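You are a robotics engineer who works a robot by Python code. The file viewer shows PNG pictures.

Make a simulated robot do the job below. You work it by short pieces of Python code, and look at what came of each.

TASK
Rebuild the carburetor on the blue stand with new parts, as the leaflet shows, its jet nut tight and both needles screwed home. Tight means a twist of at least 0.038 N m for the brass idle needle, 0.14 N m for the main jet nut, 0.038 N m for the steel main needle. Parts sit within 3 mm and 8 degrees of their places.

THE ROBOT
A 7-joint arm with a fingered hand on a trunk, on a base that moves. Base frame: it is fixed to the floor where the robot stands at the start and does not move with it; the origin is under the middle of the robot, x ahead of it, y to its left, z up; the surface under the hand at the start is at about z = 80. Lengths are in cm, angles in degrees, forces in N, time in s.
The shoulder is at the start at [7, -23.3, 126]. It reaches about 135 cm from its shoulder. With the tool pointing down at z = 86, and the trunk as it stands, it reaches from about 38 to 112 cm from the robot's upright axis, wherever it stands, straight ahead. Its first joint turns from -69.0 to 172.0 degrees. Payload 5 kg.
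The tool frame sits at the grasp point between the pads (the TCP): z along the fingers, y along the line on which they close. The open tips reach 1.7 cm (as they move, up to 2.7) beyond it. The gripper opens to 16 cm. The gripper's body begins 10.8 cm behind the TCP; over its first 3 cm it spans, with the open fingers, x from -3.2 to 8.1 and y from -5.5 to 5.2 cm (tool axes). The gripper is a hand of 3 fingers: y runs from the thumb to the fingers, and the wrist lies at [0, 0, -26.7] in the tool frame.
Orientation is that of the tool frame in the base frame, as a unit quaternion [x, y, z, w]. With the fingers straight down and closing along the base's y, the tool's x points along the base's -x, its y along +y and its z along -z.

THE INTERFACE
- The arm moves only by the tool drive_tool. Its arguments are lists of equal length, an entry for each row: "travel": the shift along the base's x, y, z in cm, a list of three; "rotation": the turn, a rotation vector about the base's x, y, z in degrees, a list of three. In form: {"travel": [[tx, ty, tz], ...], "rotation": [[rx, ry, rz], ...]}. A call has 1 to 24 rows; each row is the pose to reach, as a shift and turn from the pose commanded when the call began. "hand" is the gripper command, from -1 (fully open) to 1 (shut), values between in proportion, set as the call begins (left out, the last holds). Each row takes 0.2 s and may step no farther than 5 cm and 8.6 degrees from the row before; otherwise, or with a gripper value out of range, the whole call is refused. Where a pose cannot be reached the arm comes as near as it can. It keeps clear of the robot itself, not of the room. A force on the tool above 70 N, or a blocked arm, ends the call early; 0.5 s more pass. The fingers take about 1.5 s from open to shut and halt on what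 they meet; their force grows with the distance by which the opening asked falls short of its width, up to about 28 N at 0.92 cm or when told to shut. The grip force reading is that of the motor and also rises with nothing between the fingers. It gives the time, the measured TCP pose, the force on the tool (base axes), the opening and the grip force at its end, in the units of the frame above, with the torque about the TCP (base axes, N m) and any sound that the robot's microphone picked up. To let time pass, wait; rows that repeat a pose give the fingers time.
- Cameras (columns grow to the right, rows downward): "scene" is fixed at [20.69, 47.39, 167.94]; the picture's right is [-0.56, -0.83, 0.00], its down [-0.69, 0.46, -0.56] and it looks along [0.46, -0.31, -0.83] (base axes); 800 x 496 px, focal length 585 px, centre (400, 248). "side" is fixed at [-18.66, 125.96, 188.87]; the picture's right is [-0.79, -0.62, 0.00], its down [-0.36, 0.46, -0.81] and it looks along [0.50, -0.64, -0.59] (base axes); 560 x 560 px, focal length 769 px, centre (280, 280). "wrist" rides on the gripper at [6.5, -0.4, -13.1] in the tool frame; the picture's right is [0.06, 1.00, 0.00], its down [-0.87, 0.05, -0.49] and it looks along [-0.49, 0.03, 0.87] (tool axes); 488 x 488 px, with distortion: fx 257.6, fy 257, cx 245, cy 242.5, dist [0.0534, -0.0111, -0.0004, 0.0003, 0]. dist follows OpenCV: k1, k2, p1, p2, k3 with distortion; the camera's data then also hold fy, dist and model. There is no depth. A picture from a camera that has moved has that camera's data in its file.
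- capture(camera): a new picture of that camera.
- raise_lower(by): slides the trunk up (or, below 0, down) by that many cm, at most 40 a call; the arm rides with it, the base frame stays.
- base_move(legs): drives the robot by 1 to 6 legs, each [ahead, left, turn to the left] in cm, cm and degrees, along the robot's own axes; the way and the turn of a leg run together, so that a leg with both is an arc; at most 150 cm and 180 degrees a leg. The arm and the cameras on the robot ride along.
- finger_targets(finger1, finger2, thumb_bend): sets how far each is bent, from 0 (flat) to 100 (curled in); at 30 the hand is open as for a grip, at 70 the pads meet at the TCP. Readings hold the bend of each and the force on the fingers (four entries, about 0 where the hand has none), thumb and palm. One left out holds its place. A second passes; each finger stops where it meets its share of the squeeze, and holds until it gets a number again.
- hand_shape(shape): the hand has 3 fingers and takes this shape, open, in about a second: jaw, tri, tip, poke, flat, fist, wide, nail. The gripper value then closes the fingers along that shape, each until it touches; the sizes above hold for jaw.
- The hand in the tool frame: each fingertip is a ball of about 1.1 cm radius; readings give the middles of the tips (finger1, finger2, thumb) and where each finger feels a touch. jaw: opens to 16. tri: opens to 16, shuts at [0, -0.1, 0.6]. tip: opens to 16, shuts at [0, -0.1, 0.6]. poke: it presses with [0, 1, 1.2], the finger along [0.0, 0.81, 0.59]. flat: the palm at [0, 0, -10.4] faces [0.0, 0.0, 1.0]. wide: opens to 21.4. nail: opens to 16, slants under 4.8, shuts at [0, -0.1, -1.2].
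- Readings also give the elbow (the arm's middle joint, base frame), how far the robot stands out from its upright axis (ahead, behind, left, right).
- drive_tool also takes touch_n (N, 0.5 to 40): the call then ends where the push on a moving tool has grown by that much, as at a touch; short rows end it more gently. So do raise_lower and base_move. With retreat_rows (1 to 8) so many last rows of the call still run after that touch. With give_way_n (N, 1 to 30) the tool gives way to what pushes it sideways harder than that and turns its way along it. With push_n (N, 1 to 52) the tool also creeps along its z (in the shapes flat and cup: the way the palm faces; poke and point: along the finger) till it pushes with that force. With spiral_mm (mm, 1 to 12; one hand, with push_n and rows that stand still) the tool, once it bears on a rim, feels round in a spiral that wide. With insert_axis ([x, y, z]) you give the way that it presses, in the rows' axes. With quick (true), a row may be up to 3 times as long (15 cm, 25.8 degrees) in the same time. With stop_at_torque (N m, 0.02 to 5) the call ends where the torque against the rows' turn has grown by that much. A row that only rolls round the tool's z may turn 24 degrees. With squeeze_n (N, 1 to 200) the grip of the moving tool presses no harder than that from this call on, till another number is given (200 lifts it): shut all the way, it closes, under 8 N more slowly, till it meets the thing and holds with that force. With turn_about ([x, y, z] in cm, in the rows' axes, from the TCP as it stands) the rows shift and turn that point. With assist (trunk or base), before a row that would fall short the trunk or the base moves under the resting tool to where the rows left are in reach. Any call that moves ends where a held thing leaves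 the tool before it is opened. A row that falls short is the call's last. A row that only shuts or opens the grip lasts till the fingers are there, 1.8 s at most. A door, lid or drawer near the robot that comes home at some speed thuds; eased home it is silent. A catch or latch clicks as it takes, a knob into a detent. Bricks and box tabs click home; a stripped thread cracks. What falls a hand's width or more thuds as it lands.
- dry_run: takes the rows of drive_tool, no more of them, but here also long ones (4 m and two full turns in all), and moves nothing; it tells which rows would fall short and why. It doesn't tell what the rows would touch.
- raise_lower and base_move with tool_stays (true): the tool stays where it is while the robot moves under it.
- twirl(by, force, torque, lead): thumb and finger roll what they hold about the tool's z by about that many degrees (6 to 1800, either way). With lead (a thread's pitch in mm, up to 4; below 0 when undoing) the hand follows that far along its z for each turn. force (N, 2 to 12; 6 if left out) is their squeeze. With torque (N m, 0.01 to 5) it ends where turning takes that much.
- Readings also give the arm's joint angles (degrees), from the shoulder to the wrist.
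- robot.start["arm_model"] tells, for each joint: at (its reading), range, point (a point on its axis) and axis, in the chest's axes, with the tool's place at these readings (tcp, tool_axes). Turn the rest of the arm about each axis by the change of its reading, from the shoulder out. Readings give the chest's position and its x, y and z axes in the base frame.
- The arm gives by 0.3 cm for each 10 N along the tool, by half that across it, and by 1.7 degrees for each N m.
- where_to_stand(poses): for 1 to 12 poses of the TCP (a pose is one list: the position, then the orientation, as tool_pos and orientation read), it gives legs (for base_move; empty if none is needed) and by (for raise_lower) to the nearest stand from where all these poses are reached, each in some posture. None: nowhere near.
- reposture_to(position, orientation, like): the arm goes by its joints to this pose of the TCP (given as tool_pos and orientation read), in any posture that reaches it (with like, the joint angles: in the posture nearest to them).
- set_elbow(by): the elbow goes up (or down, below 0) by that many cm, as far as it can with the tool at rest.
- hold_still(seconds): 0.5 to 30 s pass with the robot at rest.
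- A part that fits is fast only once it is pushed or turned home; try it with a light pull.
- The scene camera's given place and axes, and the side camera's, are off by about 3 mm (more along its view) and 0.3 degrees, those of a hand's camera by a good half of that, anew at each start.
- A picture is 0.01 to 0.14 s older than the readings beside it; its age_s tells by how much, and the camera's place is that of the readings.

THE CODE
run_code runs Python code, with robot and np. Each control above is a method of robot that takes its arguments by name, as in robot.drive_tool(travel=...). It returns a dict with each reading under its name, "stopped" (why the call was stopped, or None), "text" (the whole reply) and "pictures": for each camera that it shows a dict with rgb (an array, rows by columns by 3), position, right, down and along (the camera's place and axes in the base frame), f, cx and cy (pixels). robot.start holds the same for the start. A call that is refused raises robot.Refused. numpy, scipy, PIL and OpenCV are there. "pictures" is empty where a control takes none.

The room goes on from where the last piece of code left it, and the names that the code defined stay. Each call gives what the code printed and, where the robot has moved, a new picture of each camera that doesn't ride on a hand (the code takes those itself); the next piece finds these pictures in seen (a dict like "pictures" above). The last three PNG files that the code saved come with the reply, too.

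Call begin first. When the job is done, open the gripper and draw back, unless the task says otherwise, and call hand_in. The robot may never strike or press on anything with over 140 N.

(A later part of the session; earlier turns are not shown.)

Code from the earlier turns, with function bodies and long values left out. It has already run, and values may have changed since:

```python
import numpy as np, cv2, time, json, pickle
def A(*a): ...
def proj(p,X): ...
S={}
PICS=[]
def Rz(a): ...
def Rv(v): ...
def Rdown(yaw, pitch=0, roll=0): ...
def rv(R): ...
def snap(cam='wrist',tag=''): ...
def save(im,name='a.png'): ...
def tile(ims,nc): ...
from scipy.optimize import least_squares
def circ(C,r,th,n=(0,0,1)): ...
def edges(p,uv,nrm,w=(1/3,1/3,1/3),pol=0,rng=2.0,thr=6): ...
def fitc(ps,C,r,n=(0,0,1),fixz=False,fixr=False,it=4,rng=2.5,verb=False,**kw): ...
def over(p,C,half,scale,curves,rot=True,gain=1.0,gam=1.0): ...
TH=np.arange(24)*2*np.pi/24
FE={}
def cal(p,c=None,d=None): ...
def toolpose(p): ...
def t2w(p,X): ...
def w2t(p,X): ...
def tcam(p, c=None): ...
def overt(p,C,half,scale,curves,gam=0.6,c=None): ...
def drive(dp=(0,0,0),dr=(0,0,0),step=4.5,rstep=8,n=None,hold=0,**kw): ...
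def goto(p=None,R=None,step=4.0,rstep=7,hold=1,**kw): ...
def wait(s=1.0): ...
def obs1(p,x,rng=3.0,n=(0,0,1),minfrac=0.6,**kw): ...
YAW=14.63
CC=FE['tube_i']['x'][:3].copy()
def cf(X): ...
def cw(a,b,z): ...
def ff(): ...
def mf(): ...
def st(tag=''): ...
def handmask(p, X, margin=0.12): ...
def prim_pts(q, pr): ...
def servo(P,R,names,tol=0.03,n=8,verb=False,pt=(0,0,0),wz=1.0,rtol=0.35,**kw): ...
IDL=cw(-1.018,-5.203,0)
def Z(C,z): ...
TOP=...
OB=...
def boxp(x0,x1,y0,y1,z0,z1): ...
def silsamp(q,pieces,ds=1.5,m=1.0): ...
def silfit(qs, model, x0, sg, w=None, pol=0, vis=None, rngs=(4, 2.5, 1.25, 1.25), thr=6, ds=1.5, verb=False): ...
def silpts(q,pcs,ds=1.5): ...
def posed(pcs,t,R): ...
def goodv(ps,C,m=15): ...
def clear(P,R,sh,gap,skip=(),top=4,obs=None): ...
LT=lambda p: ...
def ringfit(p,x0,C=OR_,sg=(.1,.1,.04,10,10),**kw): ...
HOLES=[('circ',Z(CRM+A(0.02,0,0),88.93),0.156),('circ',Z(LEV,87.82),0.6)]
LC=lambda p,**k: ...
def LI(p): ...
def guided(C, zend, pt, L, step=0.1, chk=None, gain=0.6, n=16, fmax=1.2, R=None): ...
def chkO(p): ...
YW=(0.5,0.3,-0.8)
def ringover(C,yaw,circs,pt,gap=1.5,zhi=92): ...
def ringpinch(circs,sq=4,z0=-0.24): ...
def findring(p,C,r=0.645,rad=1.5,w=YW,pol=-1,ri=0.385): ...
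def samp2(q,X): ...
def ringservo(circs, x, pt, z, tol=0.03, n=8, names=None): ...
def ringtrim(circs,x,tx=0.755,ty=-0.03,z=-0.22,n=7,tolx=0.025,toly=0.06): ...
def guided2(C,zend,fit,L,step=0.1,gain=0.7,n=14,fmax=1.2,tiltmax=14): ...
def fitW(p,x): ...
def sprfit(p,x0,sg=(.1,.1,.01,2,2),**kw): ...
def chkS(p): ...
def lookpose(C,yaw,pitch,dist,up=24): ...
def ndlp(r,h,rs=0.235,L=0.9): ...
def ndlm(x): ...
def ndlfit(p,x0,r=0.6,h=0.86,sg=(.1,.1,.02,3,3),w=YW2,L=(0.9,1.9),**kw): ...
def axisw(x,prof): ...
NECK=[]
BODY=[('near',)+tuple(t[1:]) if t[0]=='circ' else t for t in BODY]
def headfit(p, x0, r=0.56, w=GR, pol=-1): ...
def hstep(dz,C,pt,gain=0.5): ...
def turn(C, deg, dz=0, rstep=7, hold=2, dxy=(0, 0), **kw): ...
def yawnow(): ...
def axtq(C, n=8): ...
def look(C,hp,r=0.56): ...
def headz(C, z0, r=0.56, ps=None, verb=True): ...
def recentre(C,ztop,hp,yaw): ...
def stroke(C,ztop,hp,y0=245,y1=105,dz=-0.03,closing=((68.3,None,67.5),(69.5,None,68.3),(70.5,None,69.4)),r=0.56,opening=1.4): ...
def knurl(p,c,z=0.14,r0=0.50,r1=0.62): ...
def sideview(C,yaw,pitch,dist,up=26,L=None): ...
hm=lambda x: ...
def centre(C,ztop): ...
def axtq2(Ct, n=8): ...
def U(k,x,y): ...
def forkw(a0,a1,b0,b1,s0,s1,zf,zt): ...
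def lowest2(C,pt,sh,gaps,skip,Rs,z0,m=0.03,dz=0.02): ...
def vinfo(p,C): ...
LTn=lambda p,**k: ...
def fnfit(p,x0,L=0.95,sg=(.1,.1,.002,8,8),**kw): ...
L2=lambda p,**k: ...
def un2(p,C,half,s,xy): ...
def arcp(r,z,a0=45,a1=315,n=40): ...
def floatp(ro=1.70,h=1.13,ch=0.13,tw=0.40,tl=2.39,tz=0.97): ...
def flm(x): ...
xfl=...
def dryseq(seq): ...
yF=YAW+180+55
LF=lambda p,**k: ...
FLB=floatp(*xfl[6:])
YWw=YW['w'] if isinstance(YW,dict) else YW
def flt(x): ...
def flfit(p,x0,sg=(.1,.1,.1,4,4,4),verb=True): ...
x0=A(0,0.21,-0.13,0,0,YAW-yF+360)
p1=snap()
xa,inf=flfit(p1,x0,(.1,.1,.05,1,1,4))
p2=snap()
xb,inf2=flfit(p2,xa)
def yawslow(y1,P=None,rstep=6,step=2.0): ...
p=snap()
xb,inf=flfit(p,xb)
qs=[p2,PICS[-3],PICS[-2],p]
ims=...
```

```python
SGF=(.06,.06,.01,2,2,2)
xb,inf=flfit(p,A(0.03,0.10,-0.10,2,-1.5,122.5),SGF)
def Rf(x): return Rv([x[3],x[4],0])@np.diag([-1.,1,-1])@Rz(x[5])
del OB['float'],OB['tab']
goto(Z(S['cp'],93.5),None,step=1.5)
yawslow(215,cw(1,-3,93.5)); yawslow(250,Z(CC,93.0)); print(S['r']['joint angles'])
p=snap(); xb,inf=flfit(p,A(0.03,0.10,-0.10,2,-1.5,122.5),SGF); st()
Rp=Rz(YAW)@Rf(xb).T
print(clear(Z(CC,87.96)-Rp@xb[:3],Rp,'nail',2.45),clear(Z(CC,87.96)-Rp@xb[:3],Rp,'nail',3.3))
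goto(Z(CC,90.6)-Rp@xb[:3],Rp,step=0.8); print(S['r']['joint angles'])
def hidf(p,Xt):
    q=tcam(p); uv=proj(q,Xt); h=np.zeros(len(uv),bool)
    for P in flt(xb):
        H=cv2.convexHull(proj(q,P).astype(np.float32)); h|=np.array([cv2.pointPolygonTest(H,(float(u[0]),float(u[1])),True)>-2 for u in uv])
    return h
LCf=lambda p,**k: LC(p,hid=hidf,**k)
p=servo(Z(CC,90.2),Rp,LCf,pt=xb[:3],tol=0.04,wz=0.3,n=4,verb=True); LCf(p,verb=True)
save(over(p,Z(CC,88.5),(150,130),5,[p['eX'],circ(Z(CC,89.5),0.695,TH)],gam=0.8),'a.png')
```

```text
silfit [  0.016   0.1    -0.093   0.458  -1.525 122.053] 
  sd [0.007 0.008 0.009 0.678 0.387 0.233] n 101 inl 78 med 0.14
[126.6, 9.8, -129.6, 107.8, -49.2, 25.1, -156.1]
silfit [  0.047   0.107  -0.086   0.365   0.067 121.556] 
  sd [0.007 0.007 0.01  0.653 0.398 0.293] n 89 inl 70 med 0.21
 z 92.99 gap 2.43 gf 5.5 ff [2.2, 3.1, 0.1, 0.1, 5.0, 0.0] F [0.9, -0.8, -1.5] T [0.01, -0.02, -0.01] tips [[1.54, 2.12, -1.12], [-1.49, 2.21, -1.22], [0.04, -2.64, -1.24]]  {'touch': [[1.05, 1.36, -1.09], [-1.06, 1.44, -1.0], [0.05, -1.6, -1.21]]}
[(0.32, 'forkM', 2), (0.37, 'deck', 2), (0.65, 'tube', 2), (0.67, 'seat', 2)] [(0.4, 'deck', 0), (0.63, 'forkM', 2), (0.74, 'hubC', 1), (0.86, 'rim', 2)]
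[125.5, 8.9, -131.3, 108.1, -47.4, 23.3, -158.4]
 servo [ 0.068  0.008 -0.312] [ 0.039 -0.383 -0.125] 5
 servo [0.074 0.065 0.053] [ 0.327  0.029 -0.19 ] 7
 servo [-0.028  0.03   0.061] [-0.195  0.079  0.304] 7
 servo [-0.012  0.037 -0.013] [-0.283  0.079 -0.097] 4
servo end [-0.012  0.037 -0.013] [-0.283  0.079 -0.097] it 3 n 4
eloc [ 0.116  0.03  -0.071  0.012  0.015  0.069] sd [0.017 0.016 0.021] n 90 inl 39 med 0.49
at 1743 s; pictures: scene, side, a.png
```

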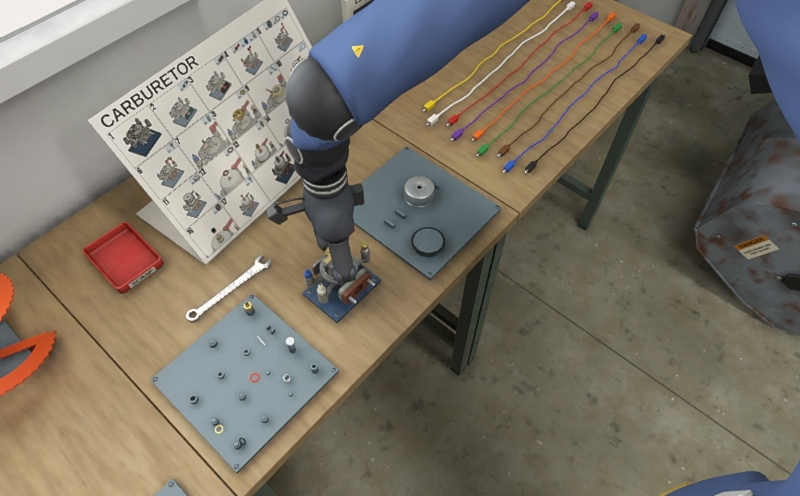

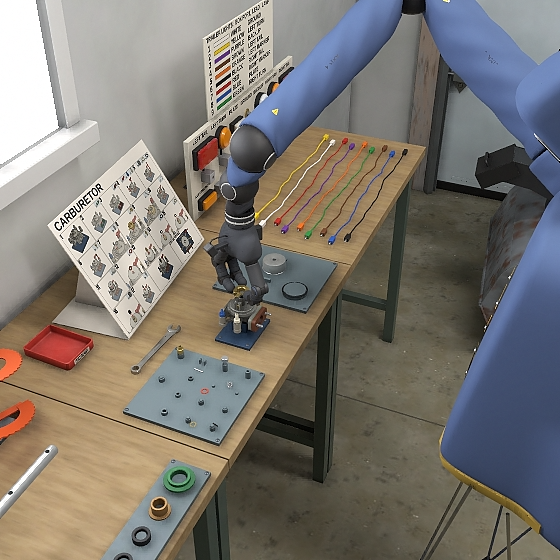

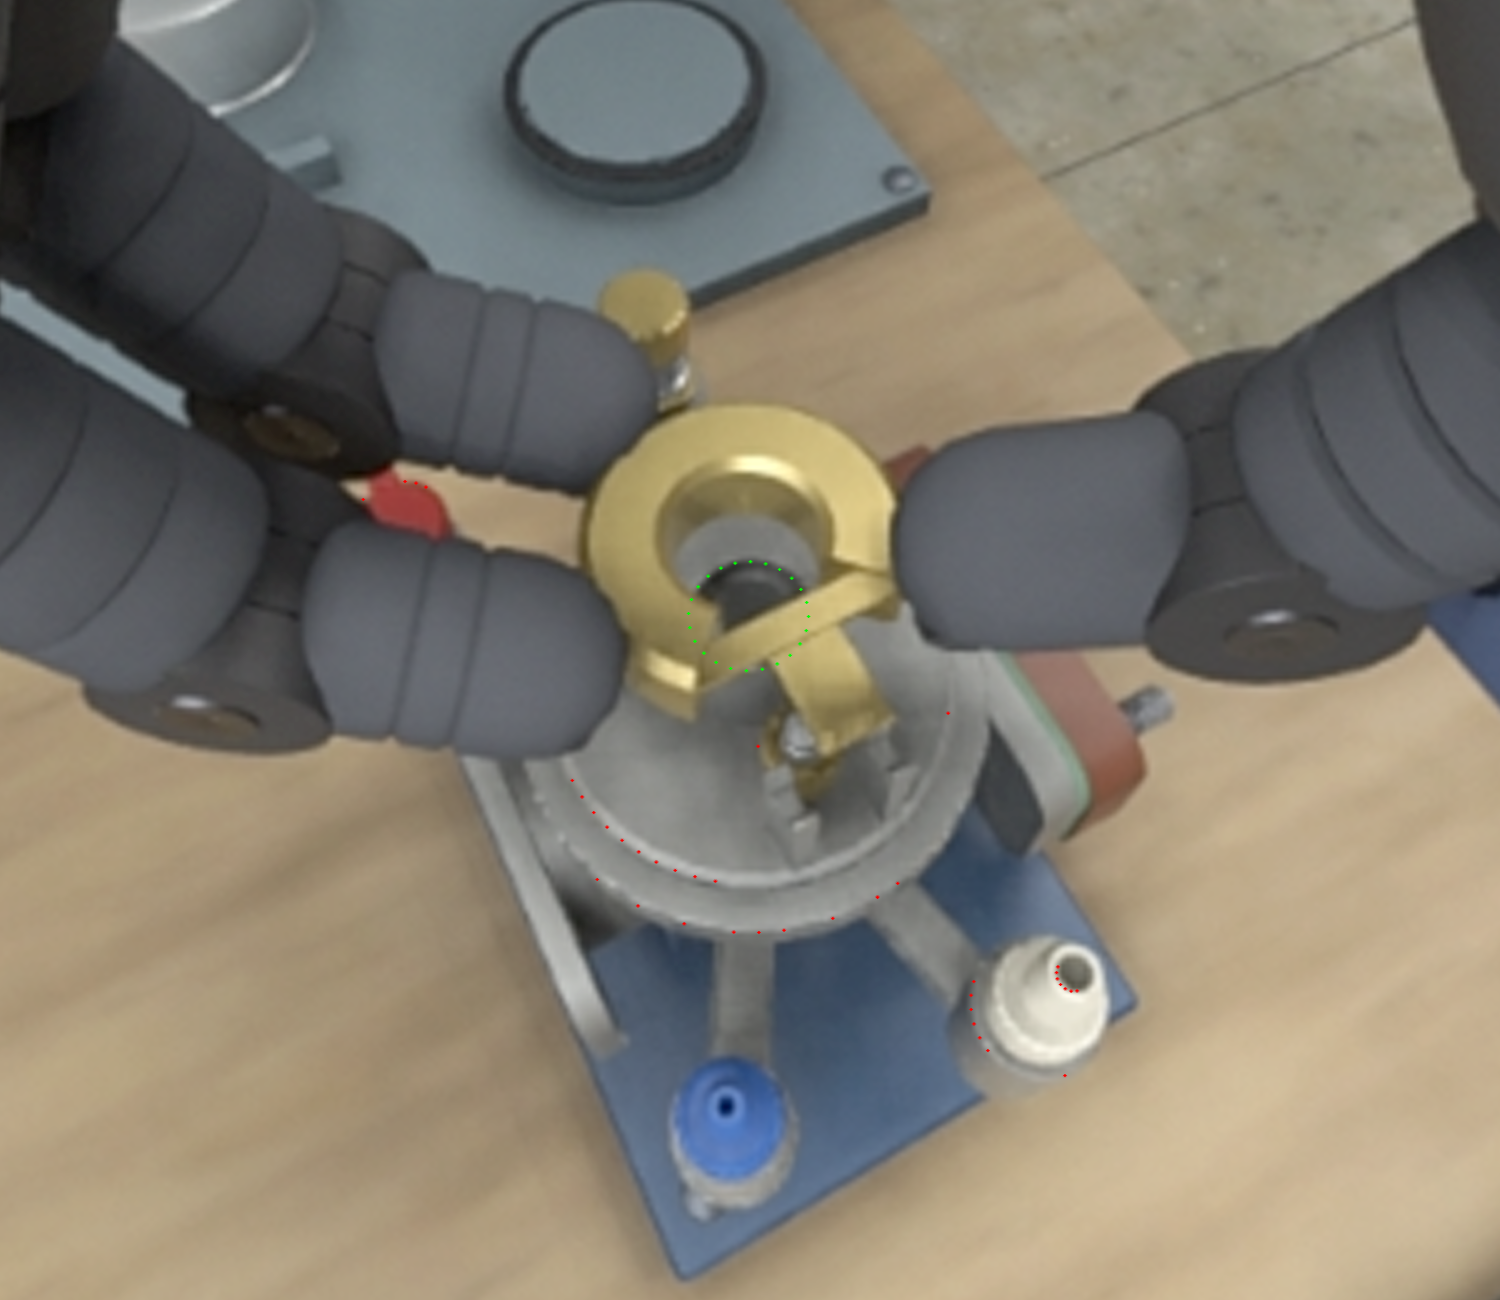

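```python
print(BODY,'\n',TOP,'\n',NECK,'\n',HOLES) if False else None
print([(t[0],)+tuple(np.round(cf(v),2).tolist() if np.ndim(v)==1 and len(v)==3 else v for v in t[1:]) for t in BODY+TOP+NECK+HOLES])
print({k:(cf(v['x'][:3]).round(2).tolist(),round(float(v['x'][3]),2)) for k,v in FE.items()})
rec=[q for q in PICS[-140:] if q['cam']=='wrist' and np.linalg.norm(q['position']-Z(CC,88))<24]
print([(q['id'],len(q.get('eX',[]))) for q in rec])
```

```text
[('cyl', [-1.19, 4.99, 0.0], 0.765, 84.9, 86.6), ('cyl', [2.61, 4.38, 0.0], 0.666, 85.2, 86.6), ('cyl', [-1.02, -5.2, 0.0], 0.78, 84.9, 86.7), ('cyl', [3.18, -4.2, 0.0], 0.672, 85.2, 86.6), ('near', [-1.19, 4.99, 86.75], 0.765), ('near', [2.61, 4.38, 86.75], 0.666), ('near', [-1.02, -5.2, 86.82], 0.78), ('near', [0.0, 0.0, 87.13], 3.074), ('cyl', [0.0, 0.0, 0.0], 0.695, 87.8, 89.4), ('circ', [0.0, 0.0, 89.5], 0.695), ('circ', [0.0, 0.0, 89.49], 0.474), ('cyl', [-0.0, 1.29, 0.0], 0.5, 87.6, 88.25), ('near', [0.0, 0.0, 87.4], 2.567), ('circ', [-1.17, 4.98, 88.93], 0.156), ('circ', [3.18, -4.2, 87.82], 0.6)]
{'tube_i': ([0.0, 0.0, 89.47], 0.47), 'blue_i': ([2.61, 4.39, 86.72], 0.29), 'cream_i': ([-1.19, 5.0, 86.71], 0.39), 'idle_i': ([-1.02, -5.2, 87.51], 0.28), 'blue_o': ([2.6, 4.37, 86.75], 0.67), 'cream_o': ([-1.19, 4.98, 86.75], 0.77), 'seat_i': ([-0.0, 1.29, 88.36], 0.31), 'red_i': ([-1.55, 20.87, 80.96], 0.45), 'red_o': ([-1.55, 20.87, 80.96], 0.79), 'w1_i': ([7.97, 28.83, 80.92], 0.35), 'w1_o': ([8.08, 29.75, 80.92], 0.68), 'w2_i': ([-3.73, 29.7, 80.91], 0.37), 'w2_o': ([-3.72, 29.7, 80.92], 0.65), 'o1_i': ([8.13, 16.99, 80.97], 0.4), 'o1_o': ([8.14, 16.99, 80.97], 0.63), 'creamN_i': ([2.66, 29.38, 83.87], 0.16), 'bowl_i': ([2.99, -23.96, 83.35], 0.45), 'gA': ([-5.81, -24.68, 81.02], 0.32), 'gB': ([-5.58, -29.07, 81.03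], 0.31), 'gC': ([-5.69, -26.88, 81.02], 0.98), 'sA': ([9.71, -16.81, 81.77], 0.32), 'sB': ([5.46, -15.66, 81.77], 0.32), 't1s0': ([10.01, 31.38, 80.84], 0.43), 't1s1': ([9.93, 11.77, 80.89], 0.41), 't1s2': ([-9.84, 31.41, 80.86], 0.43), 't1s3': ([-9.87, 11.81, 80.9], 0.42), 't2s0': ([12.86, -11.83, 80.91], 0.42), 't2s1': ([12.8, -31.62, 80.92], 0.41), 't2s2': ([-9.93, -11.77, 80.9], 0.41), 't2s3': ([-9.99, -31.57, 80.91], 0.41), 'bore': ([-3.39, 0.0, 84.88], 0.98), 'cFL': ([-3.3, 4.59, 80.88], 0.42), 'cFR': ([-3.33, -4.59, 80.88], 0.32), 'cBL': ([3.22, 4.54, 80.9], 0.42), 'cBR': ([3.2, -4.58, 80.9], 0.42), 'tube_o': ([-0.0, -0.0, 89.51], 0.69), 'ped': ([-5.54, -16.48, 82.07], 2.61), 'cH_i': ([2.68, 29.4, 81.62], 0.41), 'fn_t': ([2.65, 18.97, 82.14], 0.24), 'p4_t': ([-2.55, 18.99, 81.23], 0.28), 'p3_t': ([-2.54, 24.19, 81.93], 0.31), 'st_t': ([-2.57, 13.71, 84.25], 0.67), 'p7_t': ([-7.74, 19.0, 81.25], 0.28)}
[(699, 98), (700, 99), (701, 101), (702, 67), (703, 98), (704, 103), (705, 67), (706, 107), (707, 106), (708, 105), (709, 102), (710, 103), (711, 95), (712, 68), (713, 87), (714, 112), (715, 107), (716, 97), (717, 102), (718, 96), (719, 109), (720, 98), (721, 90), (722, 90), (723, 59), (724, 56), (725, 64), (726, 112), (727, 101), (728, 104), (729, 105), (730, 110), (731, 98), (732, 109), (733, 98), (734, 96), (735, 59), (736, 68), (737, 110), (738, 96), (739, 96), (740, 138), (741, 112), (742, 113), (743, 108), (744, 106), (745, 103), (746, 97), (747, 97), (748, 96), (749, 99), (750, 101), (751, 90), (752, 106), (753, 117), (754, 110), (755, 107), (756, 0), (757, 123), (758, 107), (759, 99), (760, 111), (761, 101), (762, 102), (763, 0), (764, 111), (765, 113), (766, 118), (767, 77), (768, 121), (769, 123), (771, 0), (774, 0), (775, 0), (776, 0), (777, 0), (778, 0),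 (779, 0), (780, 0), (781, 0), (782, 0), (783, 0), (784, 0), (785, 0), (786, 0), (787, 0), (788, 0), (789, 0), (790, 0), (791, 0), (792, 0), (793, 0), (794, 0), (795, 0), (796, 0), (797, 0), (798, 0), (799, 0), (800, 0), (801, 0), (802, 0), (803, 0), (804, 81), (805, 79), (806, 79), (807, 78), (808, 80), (809, 74), (810, 73), (811, 81), (812, 79), (813, 75), (814, 80), (815, 98), (816, 105), (817, 109), (820, 94), (821, 104), (822, 103), (823, 113), (824, 113), (825, 118), (826, 112), (827, 113), (828, 107), (829, 0), (830, 0), (831, 0), (834, 0), (835, 46), (836, 61), (837, 56), (838, 39)]
at 1743 s; pictures: none, as the robot has not moved
```

```python
good=[q for q in rec if len(q.get('eX',[]))>=90 and q['id']>=740 and q['id']<=821]
W3=[]
for q in good[::-1]:
    if all(np.linalg.norm(q['position']-u['position'])>1.5 for u in W3): W3.append(q)
print([q['id'] for q in W3])
NEW={'crm_h':(cw(-1.17,4.98,88.93),0.156,dict(pol=1)),'blu_h':(cw(2.61,4.38,88.58),0.10,dict(pol=1)),'idl_t':(cw(-1.02,-5.2,88.99),0.56,dict(w=YWw,pol=-1)),'crm_t':(cw(-1.17,4.98,88.93),0.28,dict(pol=-1)),
 'cFL':(FE['cFL']['x'][:3],0.42,FE['cFL']['kw']),'cBL':(FE['cBL']['x'][:3],0.42,FE['cBL']['kw'])}
ims=[]
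for k,(C,r,kw) in NEW.items():
    vs=goodv(W3,C); x=fitc(vs,C,r,verb=True,rng=1.5,**kw); print(k,len(vs),cf(x[:3]),x[3]); FE[k+('' if '_' in k else '2')]=dict(x=x,kw=kw)
    ims+= [over(q,x[:3],16,6,[circ(x[:3],x[3],TH[::2])],gam=0.8) for q in ((vs*7)[:7]+[p])]
save(tile(ims,8),'a.png')
```

```text
[821, 820, 817, 816, 815, 769, 768, 766, 765, 764, 757, 753, 742, 740]
[66.284 32.016 88.931  0.184] n 277 med 0.151
crm_h 10 [-1.201  4.999 88.931] 0.18350175754580078
[70.112 32.384 88.616  0.087] n 239 med 0.147
blu_h 8 [ 2.596  4.389 88.616] 0.08681194489080052
[69.033 22.187 88.907  0.604] n 216 med 0.358
idl_t 9 [-1.024 -5.206 88.907] 0.6043020718462029
[66.282 32.017 88.929  0.29 ] n 289 med 0.184
crm_t 10 [-1.203  5.001 88.929] 0.28972818286444163
[64.4   31.096 80.877  0.335] n 68 med 0.266
cFL 9 [-3.256  4.585 80.877] 0.3348688634358466
[70.723 32.803 80.734  0.335] n 159 med 0.235
cBL 9 [ 3.293  4.64  80.734] 0.3354469901643366
at 1743 s; pictures: a.png
```

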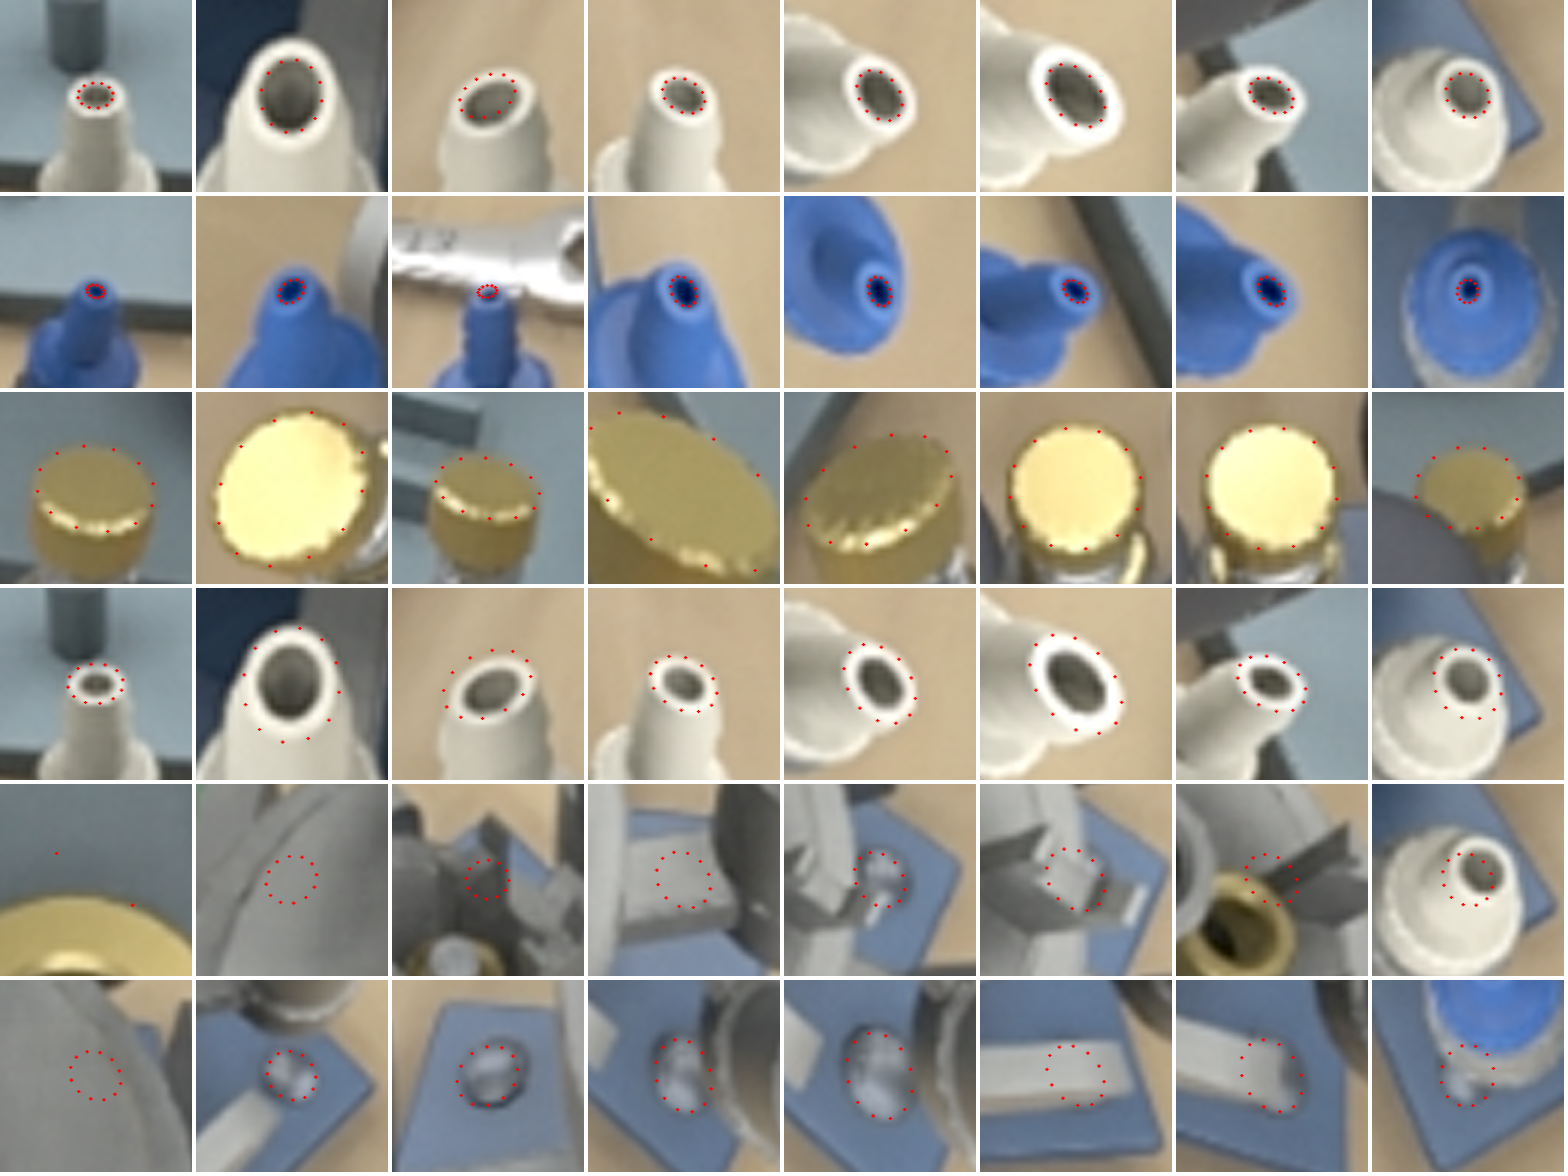

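```python
def fitsil(ps,pcs_f,x0,sg,**kw): return silfit([cal(q) for q in ps],pcs_f,x0,sg,**kw)
# base plate outline (blue against wood)
def platem(x): return posed([boxp(x[0],x[1],x[2],x[3],80.27,x[4])],Z(CC,0),Rz(YAW))
xp,inf=silfit([cal(q) for q in W3[2:]],platem,[-4.2,4.2,-5.4,5.4,80.85],[.2,.2,.2,.2,.1],w=(-0.7,0,0.7),pol=-1,thr=25,rngs=(5,2.5,1.25),verb=True)
PLT=platem(xp)
EXT=[('circ',FE['crm_h']['x'][:3],0.183),('circ',FE['blu_h']['x'][:3],0.087),('far',FE['idl_t']['x'][:3],0.604),('cyl',IDL,0.6,88.2,88.8),('circ',cw(3.18,-4.2,87.82),0.6)]
def eloc2(p,pr,hid=None,verb=False,sp=0.1,d0=None,rngs=(4,2.5,1.25,1.25),thr=8,feats=('crm_h','blu_h'),plate=True):
    d=np.zeros(6) if d0 is None else A(d0); sg=A(sp,sp,sp*0.8,.06,.06,.06); V=np.concatenate(PLT)
    for rg in rngs:
        p['d']=d; q=cal(p); X,T=prim_pts(q,pr); uv=proj(q,X); tg=proj(q,X+0.01*T)-uv
        nr=np.c_[tg[:,1],-tg[:,0]]; nr/=np.linalg.norm(nr,axis=1)[:,None]
        e,ok,b=edges(q,uv,nr,w=None,rng=rg,thr=thr); wt=np.ones(len(X))
        if plate:
            i,j,t,n2=silsamp(q,PLT,4.0); X2=V[i]*(1-t)+V[j]*t; e2_,ok2,b=edges(q,proj(q,X2),n2,w=(-0.7,0,0.7),pol=-1,rng=rg,thr=25)
            X=np.r_[X,X2]; e=np.r_[e,e2_]; ok=np.r_[ok,ok2]; nr=np.r_[nr,n2]; wt=np.r_[wt,np.full(len(X2),0.7)]; uv=proj(q,X)
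        Xt=w2t(p,X); ok&=~handmask(p,Xt)&((X-q['position'])@q['along']>4)&(uv[:,1]<410)
        if hid is not None: ok&=~hid(p,Xt)
        O=[]
        for n in feats:
            f=FE[n]
            if handmask(p,w2t(p,f['x'][:3]),0.25)[0] or (hid is not None and hid(p,w2t(p,f['x'][None,:3]))[0]): continue
            o=obs1(p,f['x'],rng=min(rg,2.0),minfrac=0.7,**f['kw'])
            if o is not None: O.append((f['x'][:3],o[0]))
        if ok.sum()<12: print('eloc: few edges',ok.sum()); p['d']=np.zeros(6); return 0
        sc_=0.6 if rg>2 else 0.25
        def f(y):
            c=cal(p,None,y); r=((proj(c,X[ok])-e[ok])*nr[ok]).sum(1)/sc_
            r2=np.concatenate([(proj(c,a)-b)/sc_ for a,b in O]+[np.zeros(0)])
            return np.r_[np.sign(r)*np.sqrt(np.log1p(r*r))*wt[ok],2.5*np.sign(r2)*np.sqrt(np.log1p(r2*r2)),y/sg]
        s=least_squares(f,d); d=s.x
    p['d']=d; r=((proj(cal(p),X[ok])-e[ok])*nr[ok]).sum(1); p['sd']=np.sqrt(np.diag(np.linalg.inv(s.jac.T@s.jac)))[:3]; p['eX']=X[ok][abs(r)<0.4]; p['eXbad']=X[ok][abs(r)>=0.4]
    if verb: print('eloc',d,'sd',p['sd'],'n',ok.sum(),'inl',(abs(r)<0.4).sum(),'med',np.median(abs(r)).round(2),[np.linalg.norm(proj(cal(p),a)-b).round(2) for a,b in O])
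    return int((abs(r)<0.4).sum()//8)
LD=lambda p,**k: eloc2(p,BODY+TOP+EXT,**k)
LCf=lambda p,**k: LD(p,hid=hidf,**k)
for q in PICS[-4:]: LCf(q,verb=True); print((t2w(q,xb[:3])-Z(CC,0)).round(3))
save(over(p,Z(CC,88.5),(150,150),4.5,[p['eX'],p['eXbad'],circ(Z(CC,89.5),0.695,TH)],gam=0.8),'a.png')
```

```text
silfit [-4.123  4.189 -5.4    5.471 80.822] 
  sd [0.031 0.2   0.2   0.028 0.091] n 31 inl 31 med 0.16
eloc [-0.058 -0.011  0.003  0.008  0.019 -0.031] sd [0.015 0.013 0.014] n 123 inl 74 med 0.31 [np.float64(0.03), np.float64(0.05)]
[-0.075  0.026 90.555]
eloc [ 0.006  0.021 -0.024  0.025  0.022 -0.05 ] sd [0.015 0.012 0.013] n 132 inl 79 med 0.3 [np.float64(0.07), np.float64(0.09)]
[-0.069 -0.021 90.237]
eloc [-0.01  -0.005 -0.019  0.023  0.036 -0.09 ] sd [0.015 0.013 0.013] n 135 inl 83 med 0.31 [np.float64(0.1), np.float64(0.1)]
[ 0.031  0.004 90.213]
eloc [0.144 0.053 0.006 0.022 0.009 0.016] sd [0.015 0.013 0.013] n 123 inl 72 med 0.3 [np.float64(0.03), np.float64(0.01)]
[ 0.035 -0.01  90.288]
at 1743 s; pictures: a.png
```

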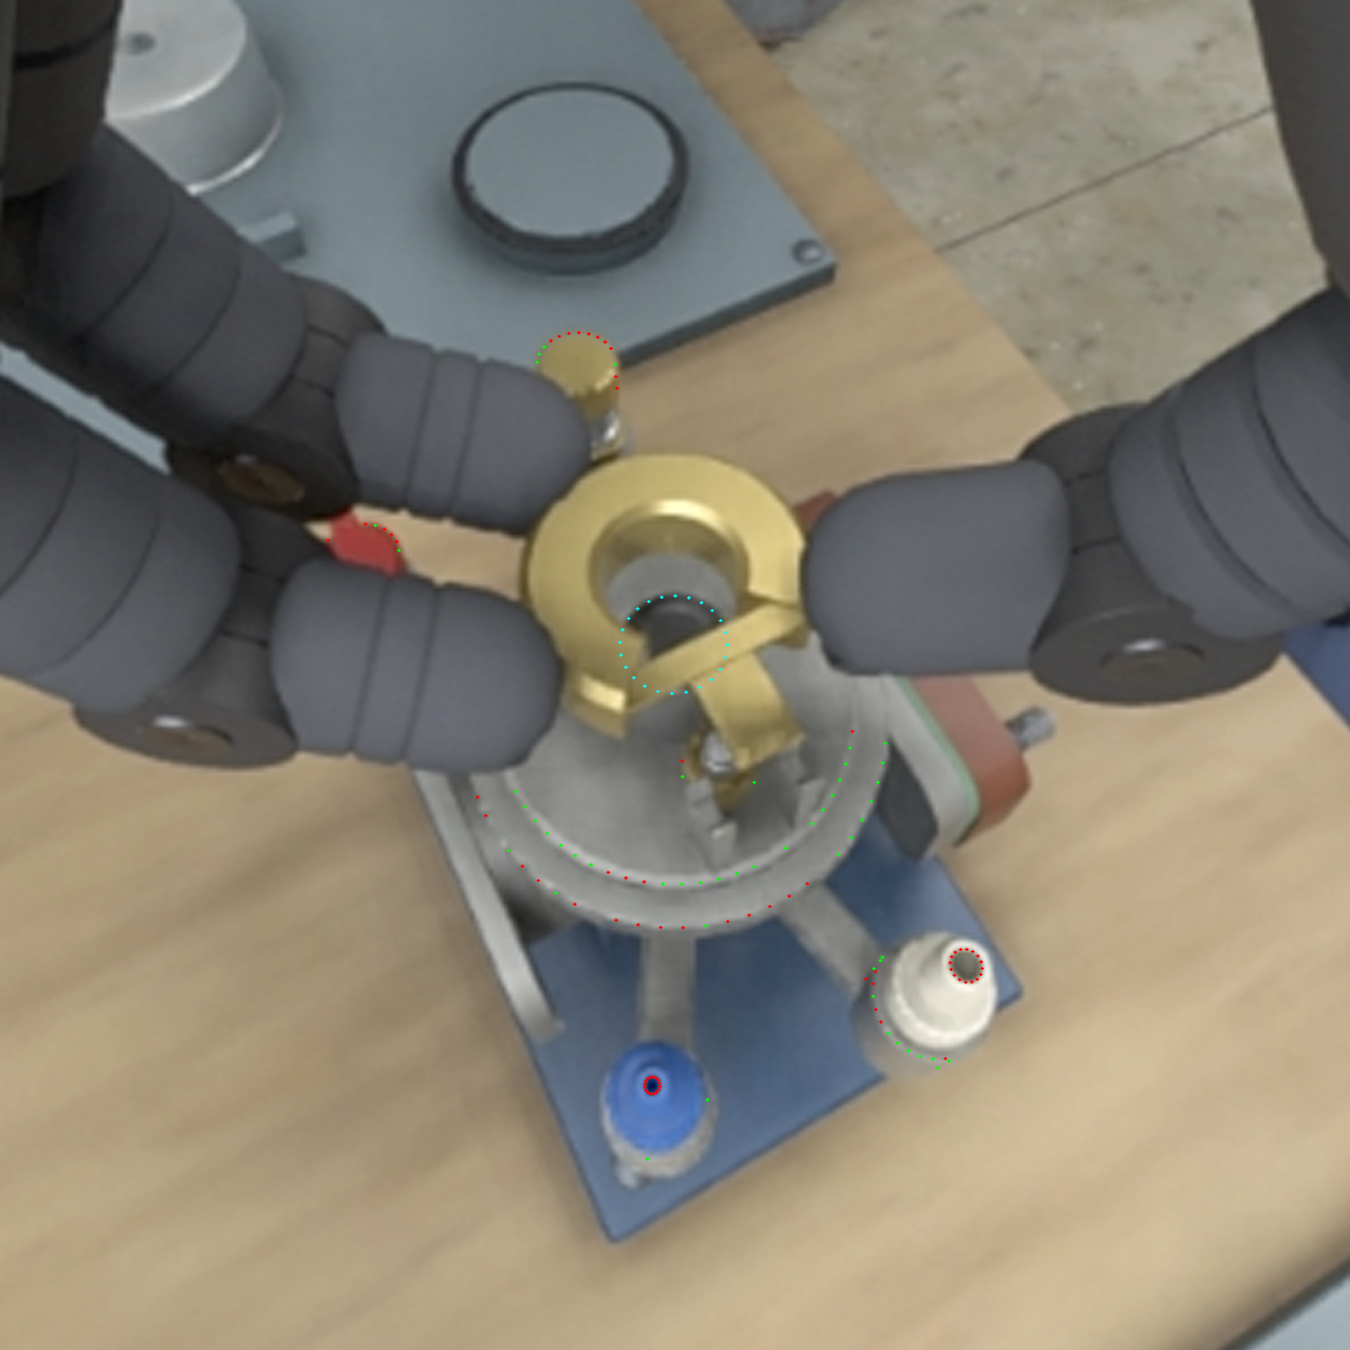

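```python
x_=[flfit(q,A(0.03,0.10,-0.10,1,-1,122),SGF,verb=False)[0] for q in PICS[-4:]]; print(np.array(x_)); xb=np.mean(x_,0)
def flstep(dz,gain=0.6,rot=True):
    p=snap(); LCf(p); x,inf=flfit(p,xb,SGF,verb=False); t,Rt=toolpose(p); X=t+Rt@xb[:3]; tip=t+Rt@(x[:3]+Rf(x)@A(0,2.2,0.97))
    er=rv(Rz(YAW)@(Rt@Rf(xb)).T); e=(Z(CC,0)-X)*A(1,1,0)
    print('c',cf(X).round(2),'tab',cf(tip).round(2),'er',er.round(1),'x',x.round(2),'ff',[ff()[k] for k in(0,1,4)],'F',mf())
    if dz is not None:
        er=er*0.7*(np.linalg.norm(er)>0.5); drive(e*gain*(np.linalg.norm(e)>0.015)+A(0,0,-dz),er,hold=2)
    return p,X,x
for i in range(9):
    p,X,x=flstep(0.2)
    if X[2]<89.05 or mf()[2]>1.5: break
p,X,x=flstep(None)
FK=[posed([boxp(s*0.48,s*0.75,1.75,2.42,89.54,89.54)],Z(CC,0),Rz(YAW))[0] for s in(1,-1)]
save(over(p,cw(0,0.8,89.5),(60,60),10,FK+[circ(Z(CC,89.5),0.695,TH)],gam=0.8),'a.png')
```

```text
[[  0.057   0.121  -0.091  -1.069   0.424 121.278]
 [  0.051   0.113  -0.09   -0.321   0.001 121.489]
 [  0.05    0.132  -0.092  -1.759   0.388 121.422]
 [  0.055   0.12   -0.093  -0.641   0.079 121.577]]
c [ 0.04 -0.02 90.29] tab [ 0.02  2.18 91.24] er [-0.1  1.4  0.1] x [  0.05   0.13  -0.08  -1.43   0.37 121.39] ff [2.2, 3.1, 5.0] F [-0.2, 0.0, -0.5]
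c [ 0.03 -0.03 90.09] tab [ 0.02  2.17 91.02] er [0.2 0.5 0.1] x [  0.05   0.15  -0.09  -2.83   0.6  121.3 ] ff [2.2, 3.1, 5.0] F [-0.4, 0.13, -0.15]
c [ 0.1   0.01 89.91] tab [ 0.09  2.2  90.85] er [-0.2  0.   0.1] x [  0.04   0.14  -0.09  -2.21  -0.   121.66] ff [2.2, 3.2, 5.0] F [-0.32, 0.09, 0.14]
c [ 0.01  0.04 89.72] tab [-0.    2.24 90.65] er [-0.1  0.   0. ] x [  0.05   0.15  -0.09  -2.9    0.35 121.49] ff [2.3, 3.2, 5.0] F [0.01, 0.49, 0.04]
c [-0.03  0.02 89.52] tab [-0.01  2.2  90.57] er [-0.2  0.1  0. ] x [  0.08   0.12  -0.08   0.8    1.68 121.66] ff [2.4, 2.9, 5.2] F [-0.06, -0.08, -0.06]
c [-0.02 -0.02 89.3 ] tab [-0.01  2.16 90.34] er [-0.1  0.1  0. ] x [  0.08   0.13  -0.09   0.15   1.77 121.82] ff [2.4, 3.0, 5.1] F [-0.31, -0.27, -0.66]
c [-0.03 -0.   89.13] tab [-0.01  2.19 90.18] er [-0.1  0.1  0. ] x [  0.08   0.11  -0.09   1.21   1.55 121.72] ff [2.4, 3.1, 5.2] F [-0.06, -0.13, 0.05]
c [ 0.04  0.02 88.9 ] tab [ 0.05  2.21 89.93] er [-0.2  0.  -0. ] x [  0.07   0.11  -0.09   1.02   0.84 122.01] ff [2.5, 3.6, 5.7] F [-0.05, -0.18, -0.03]
c [-0.03  0.02 88.74] tab [-0.02  2.21 89.78] er [-0.1  0.1  0. ] x [  0.07   0.11  -0.09   0.84   1.09 121.74] ff [2.5, 3.6, 5.7] F [0.41, -0.15, 0.14]
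at 1749 s; pictures: scene, side, a.png
```

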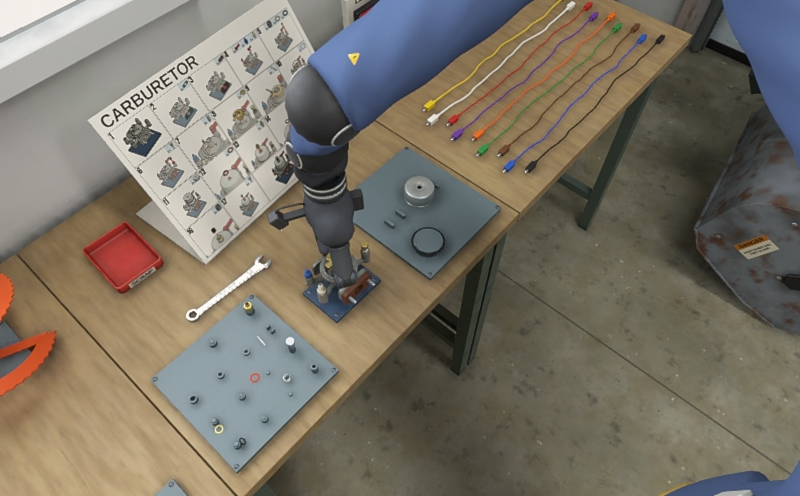

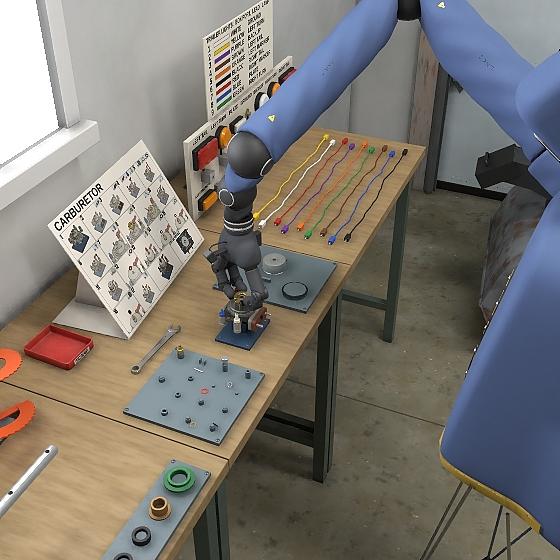

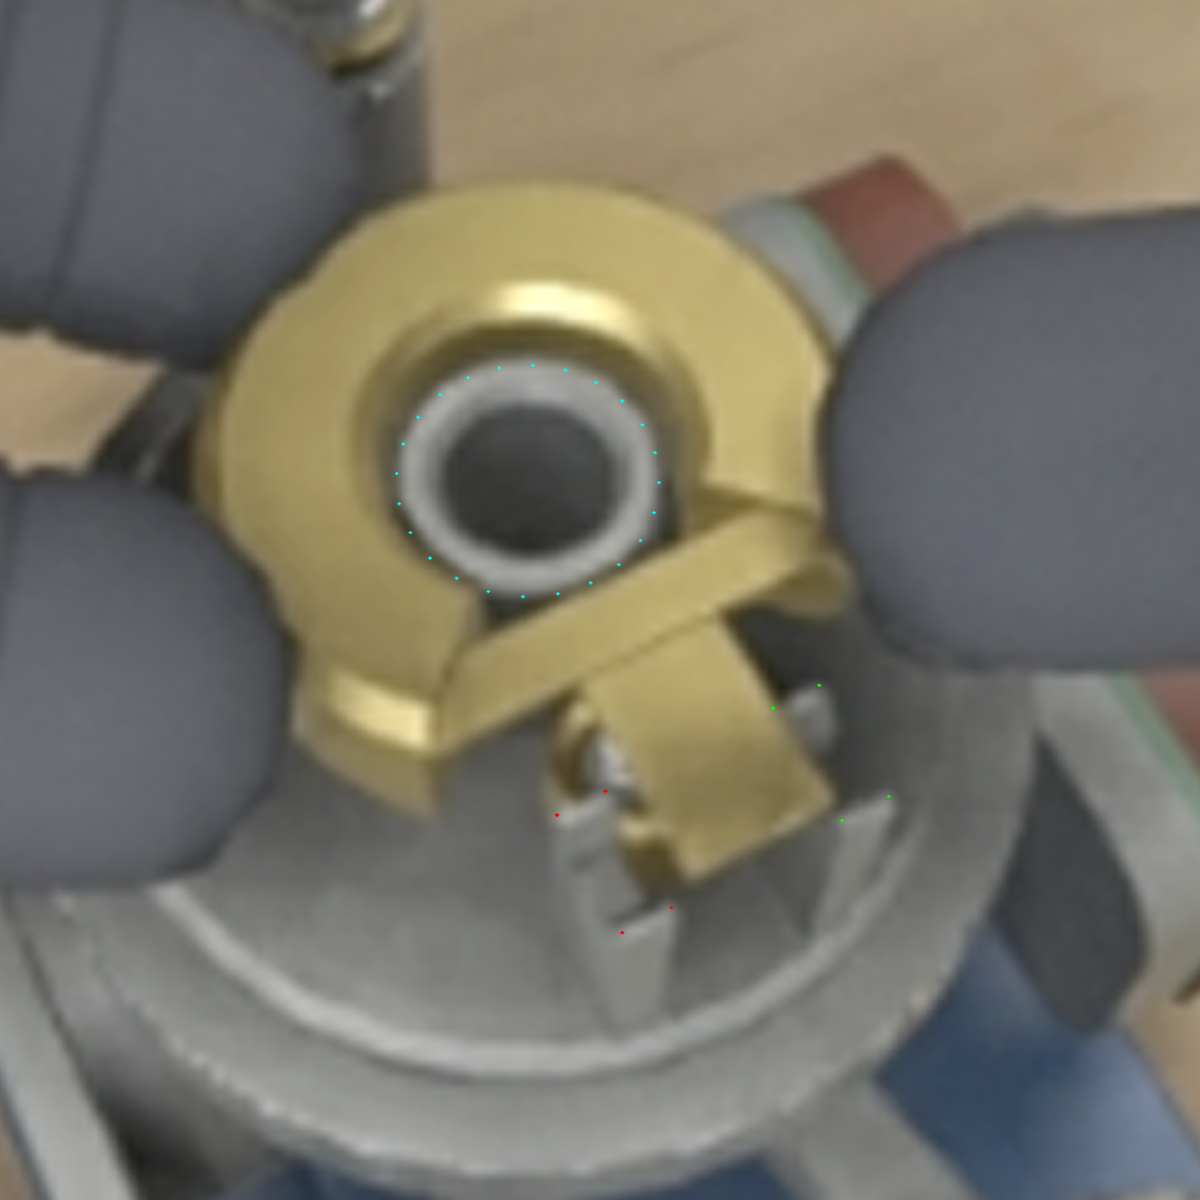

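```python
xb=A(0.07,0.112,-0.09,0.8,1.2,121.8)
for i in range(12):
    p,X,x=flstep(0.12 if X[2]>88.25 else 0.06,gain=0.5)
    if mf()[2]>1.0 or X[2]<87.9: break
p,X,x=flstep(None); st()
save(over(p,cw(0,0.8,89.0),(60,60),10,FK+[circ(Z(CC,89.5),0.695,TH)],gam=0.8),'a.png')
```

```text
c [-0.03  0.04 88.74] tab [-0.03  2.21 89.78] er [-1.6 -1.3 -0.3] x [  0.07   0.11  -0.09   1.27   0.93 121.9 ] ff [2.5, 3.6, 5.7] F [0.41, -0.15, 0.14]
c [-0.02 -0.04 88.61] tab [-0.02  2.16 89.6 ] er [-0.4 -0.4 -0.3] x [  0.07   0.1   -0.09   1.31   1.11 121.71] ff [2.6, 3.6, 5.7] F [0.21, 0.34, 0.18]
c [ 0.01  0.05 88.47] tab [ 0.03  2.25 89.45] er [-0.1 -0.1  0.2] x [  0.07   0.1   -0.09   1.83   0.74 121.92] ff [2.5, 3.7, 5.7] F [-0.21, 0.27, 0.2]
c [ 0.01  0.01 88.34] tab [-0.01  2.22 89.28] er [-0.2 -0.1  0.1] x [  0.05   0.08  -0.09   1.8   -0.69 122.43] ff [2.3, 4.5, 6.2] F [-0.05, 0.25, -0.05]
c [ 0.02 -0.03 88.22] tab [-0.01  2.2  89.16] er [-0.2 -0.1  0.1] x [  0.06   0.07  -0.09   1.73  -0.49 122.27] ff [2.4, 4.5, 6.2] F [0.03, -0.03, -0.43]
c [ 0.03 -0.   88.13] tab [ 0.    2.22 89.06] er [-0.2 -0.1  0.2] x [  0.05   0.08  -0.09   1.72  -0.74 122.54] ff [2.4, 4.4, 6.1] F [-0.1, 0.18, -0.41]
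c [-0.04  0.03 88.02] tab [-0.07  2.25 88.97] er [-0.3 -0.1  0.2] x [  0.06   0.07  -0.09   2.25  -0.55 122.43] ff [2.4, 4.5, 6.2] F [0.08, 0.25, -0.1]
c [ 0.05 -0.02 88.01] tab [ 0.01  2.19 88.94] er [-0.2 -0.   0.2] x [  0.05   0.08  -0.09   1.51  -0.64 122.52] ff [2.6, 4.4, 6.3] F [0.04, -0.67, 0.29]
c [ 0.04 -0.03 88.  ] tab [ 0.    2.19 88.93] er [-0.2 -0.   0.2] x [  0.05   0.08  -0.09   1.51  -0.78 122.7 ] ff [2.7, 4.3, 6.3] F [-0.14, 0.44, 0.47]
c [-0.    0.01 87.98] tab [-0.04  2.21 88.93] er [-0.1 -0.1  0.2] x [  0.04   0.07  -0.09   2.42  -0.53 122.54] ff [3.3, 4.9, 6.5] F [0.83, -0.15, 2.67]
 z 87.84 gap 2.41 gf 6.2 ff [3.3, 4.9, 0.0, 0.0, 6.5, 0.1] F [0.83, -0.15, 2.67] T [0.02, -0.03, 0.03] tips [[1.54, 2.12, -1.12], [-1.6, 2.08, -1.25], [0.02, -2.59, -1.29]]  {'touch': [[1.0, 1.47, -0.82], [-1.05, 1.46, -0.73], [0.0, -1.59, -1.28]]}
at 1756 s; pictures: scene, side, a.png
```

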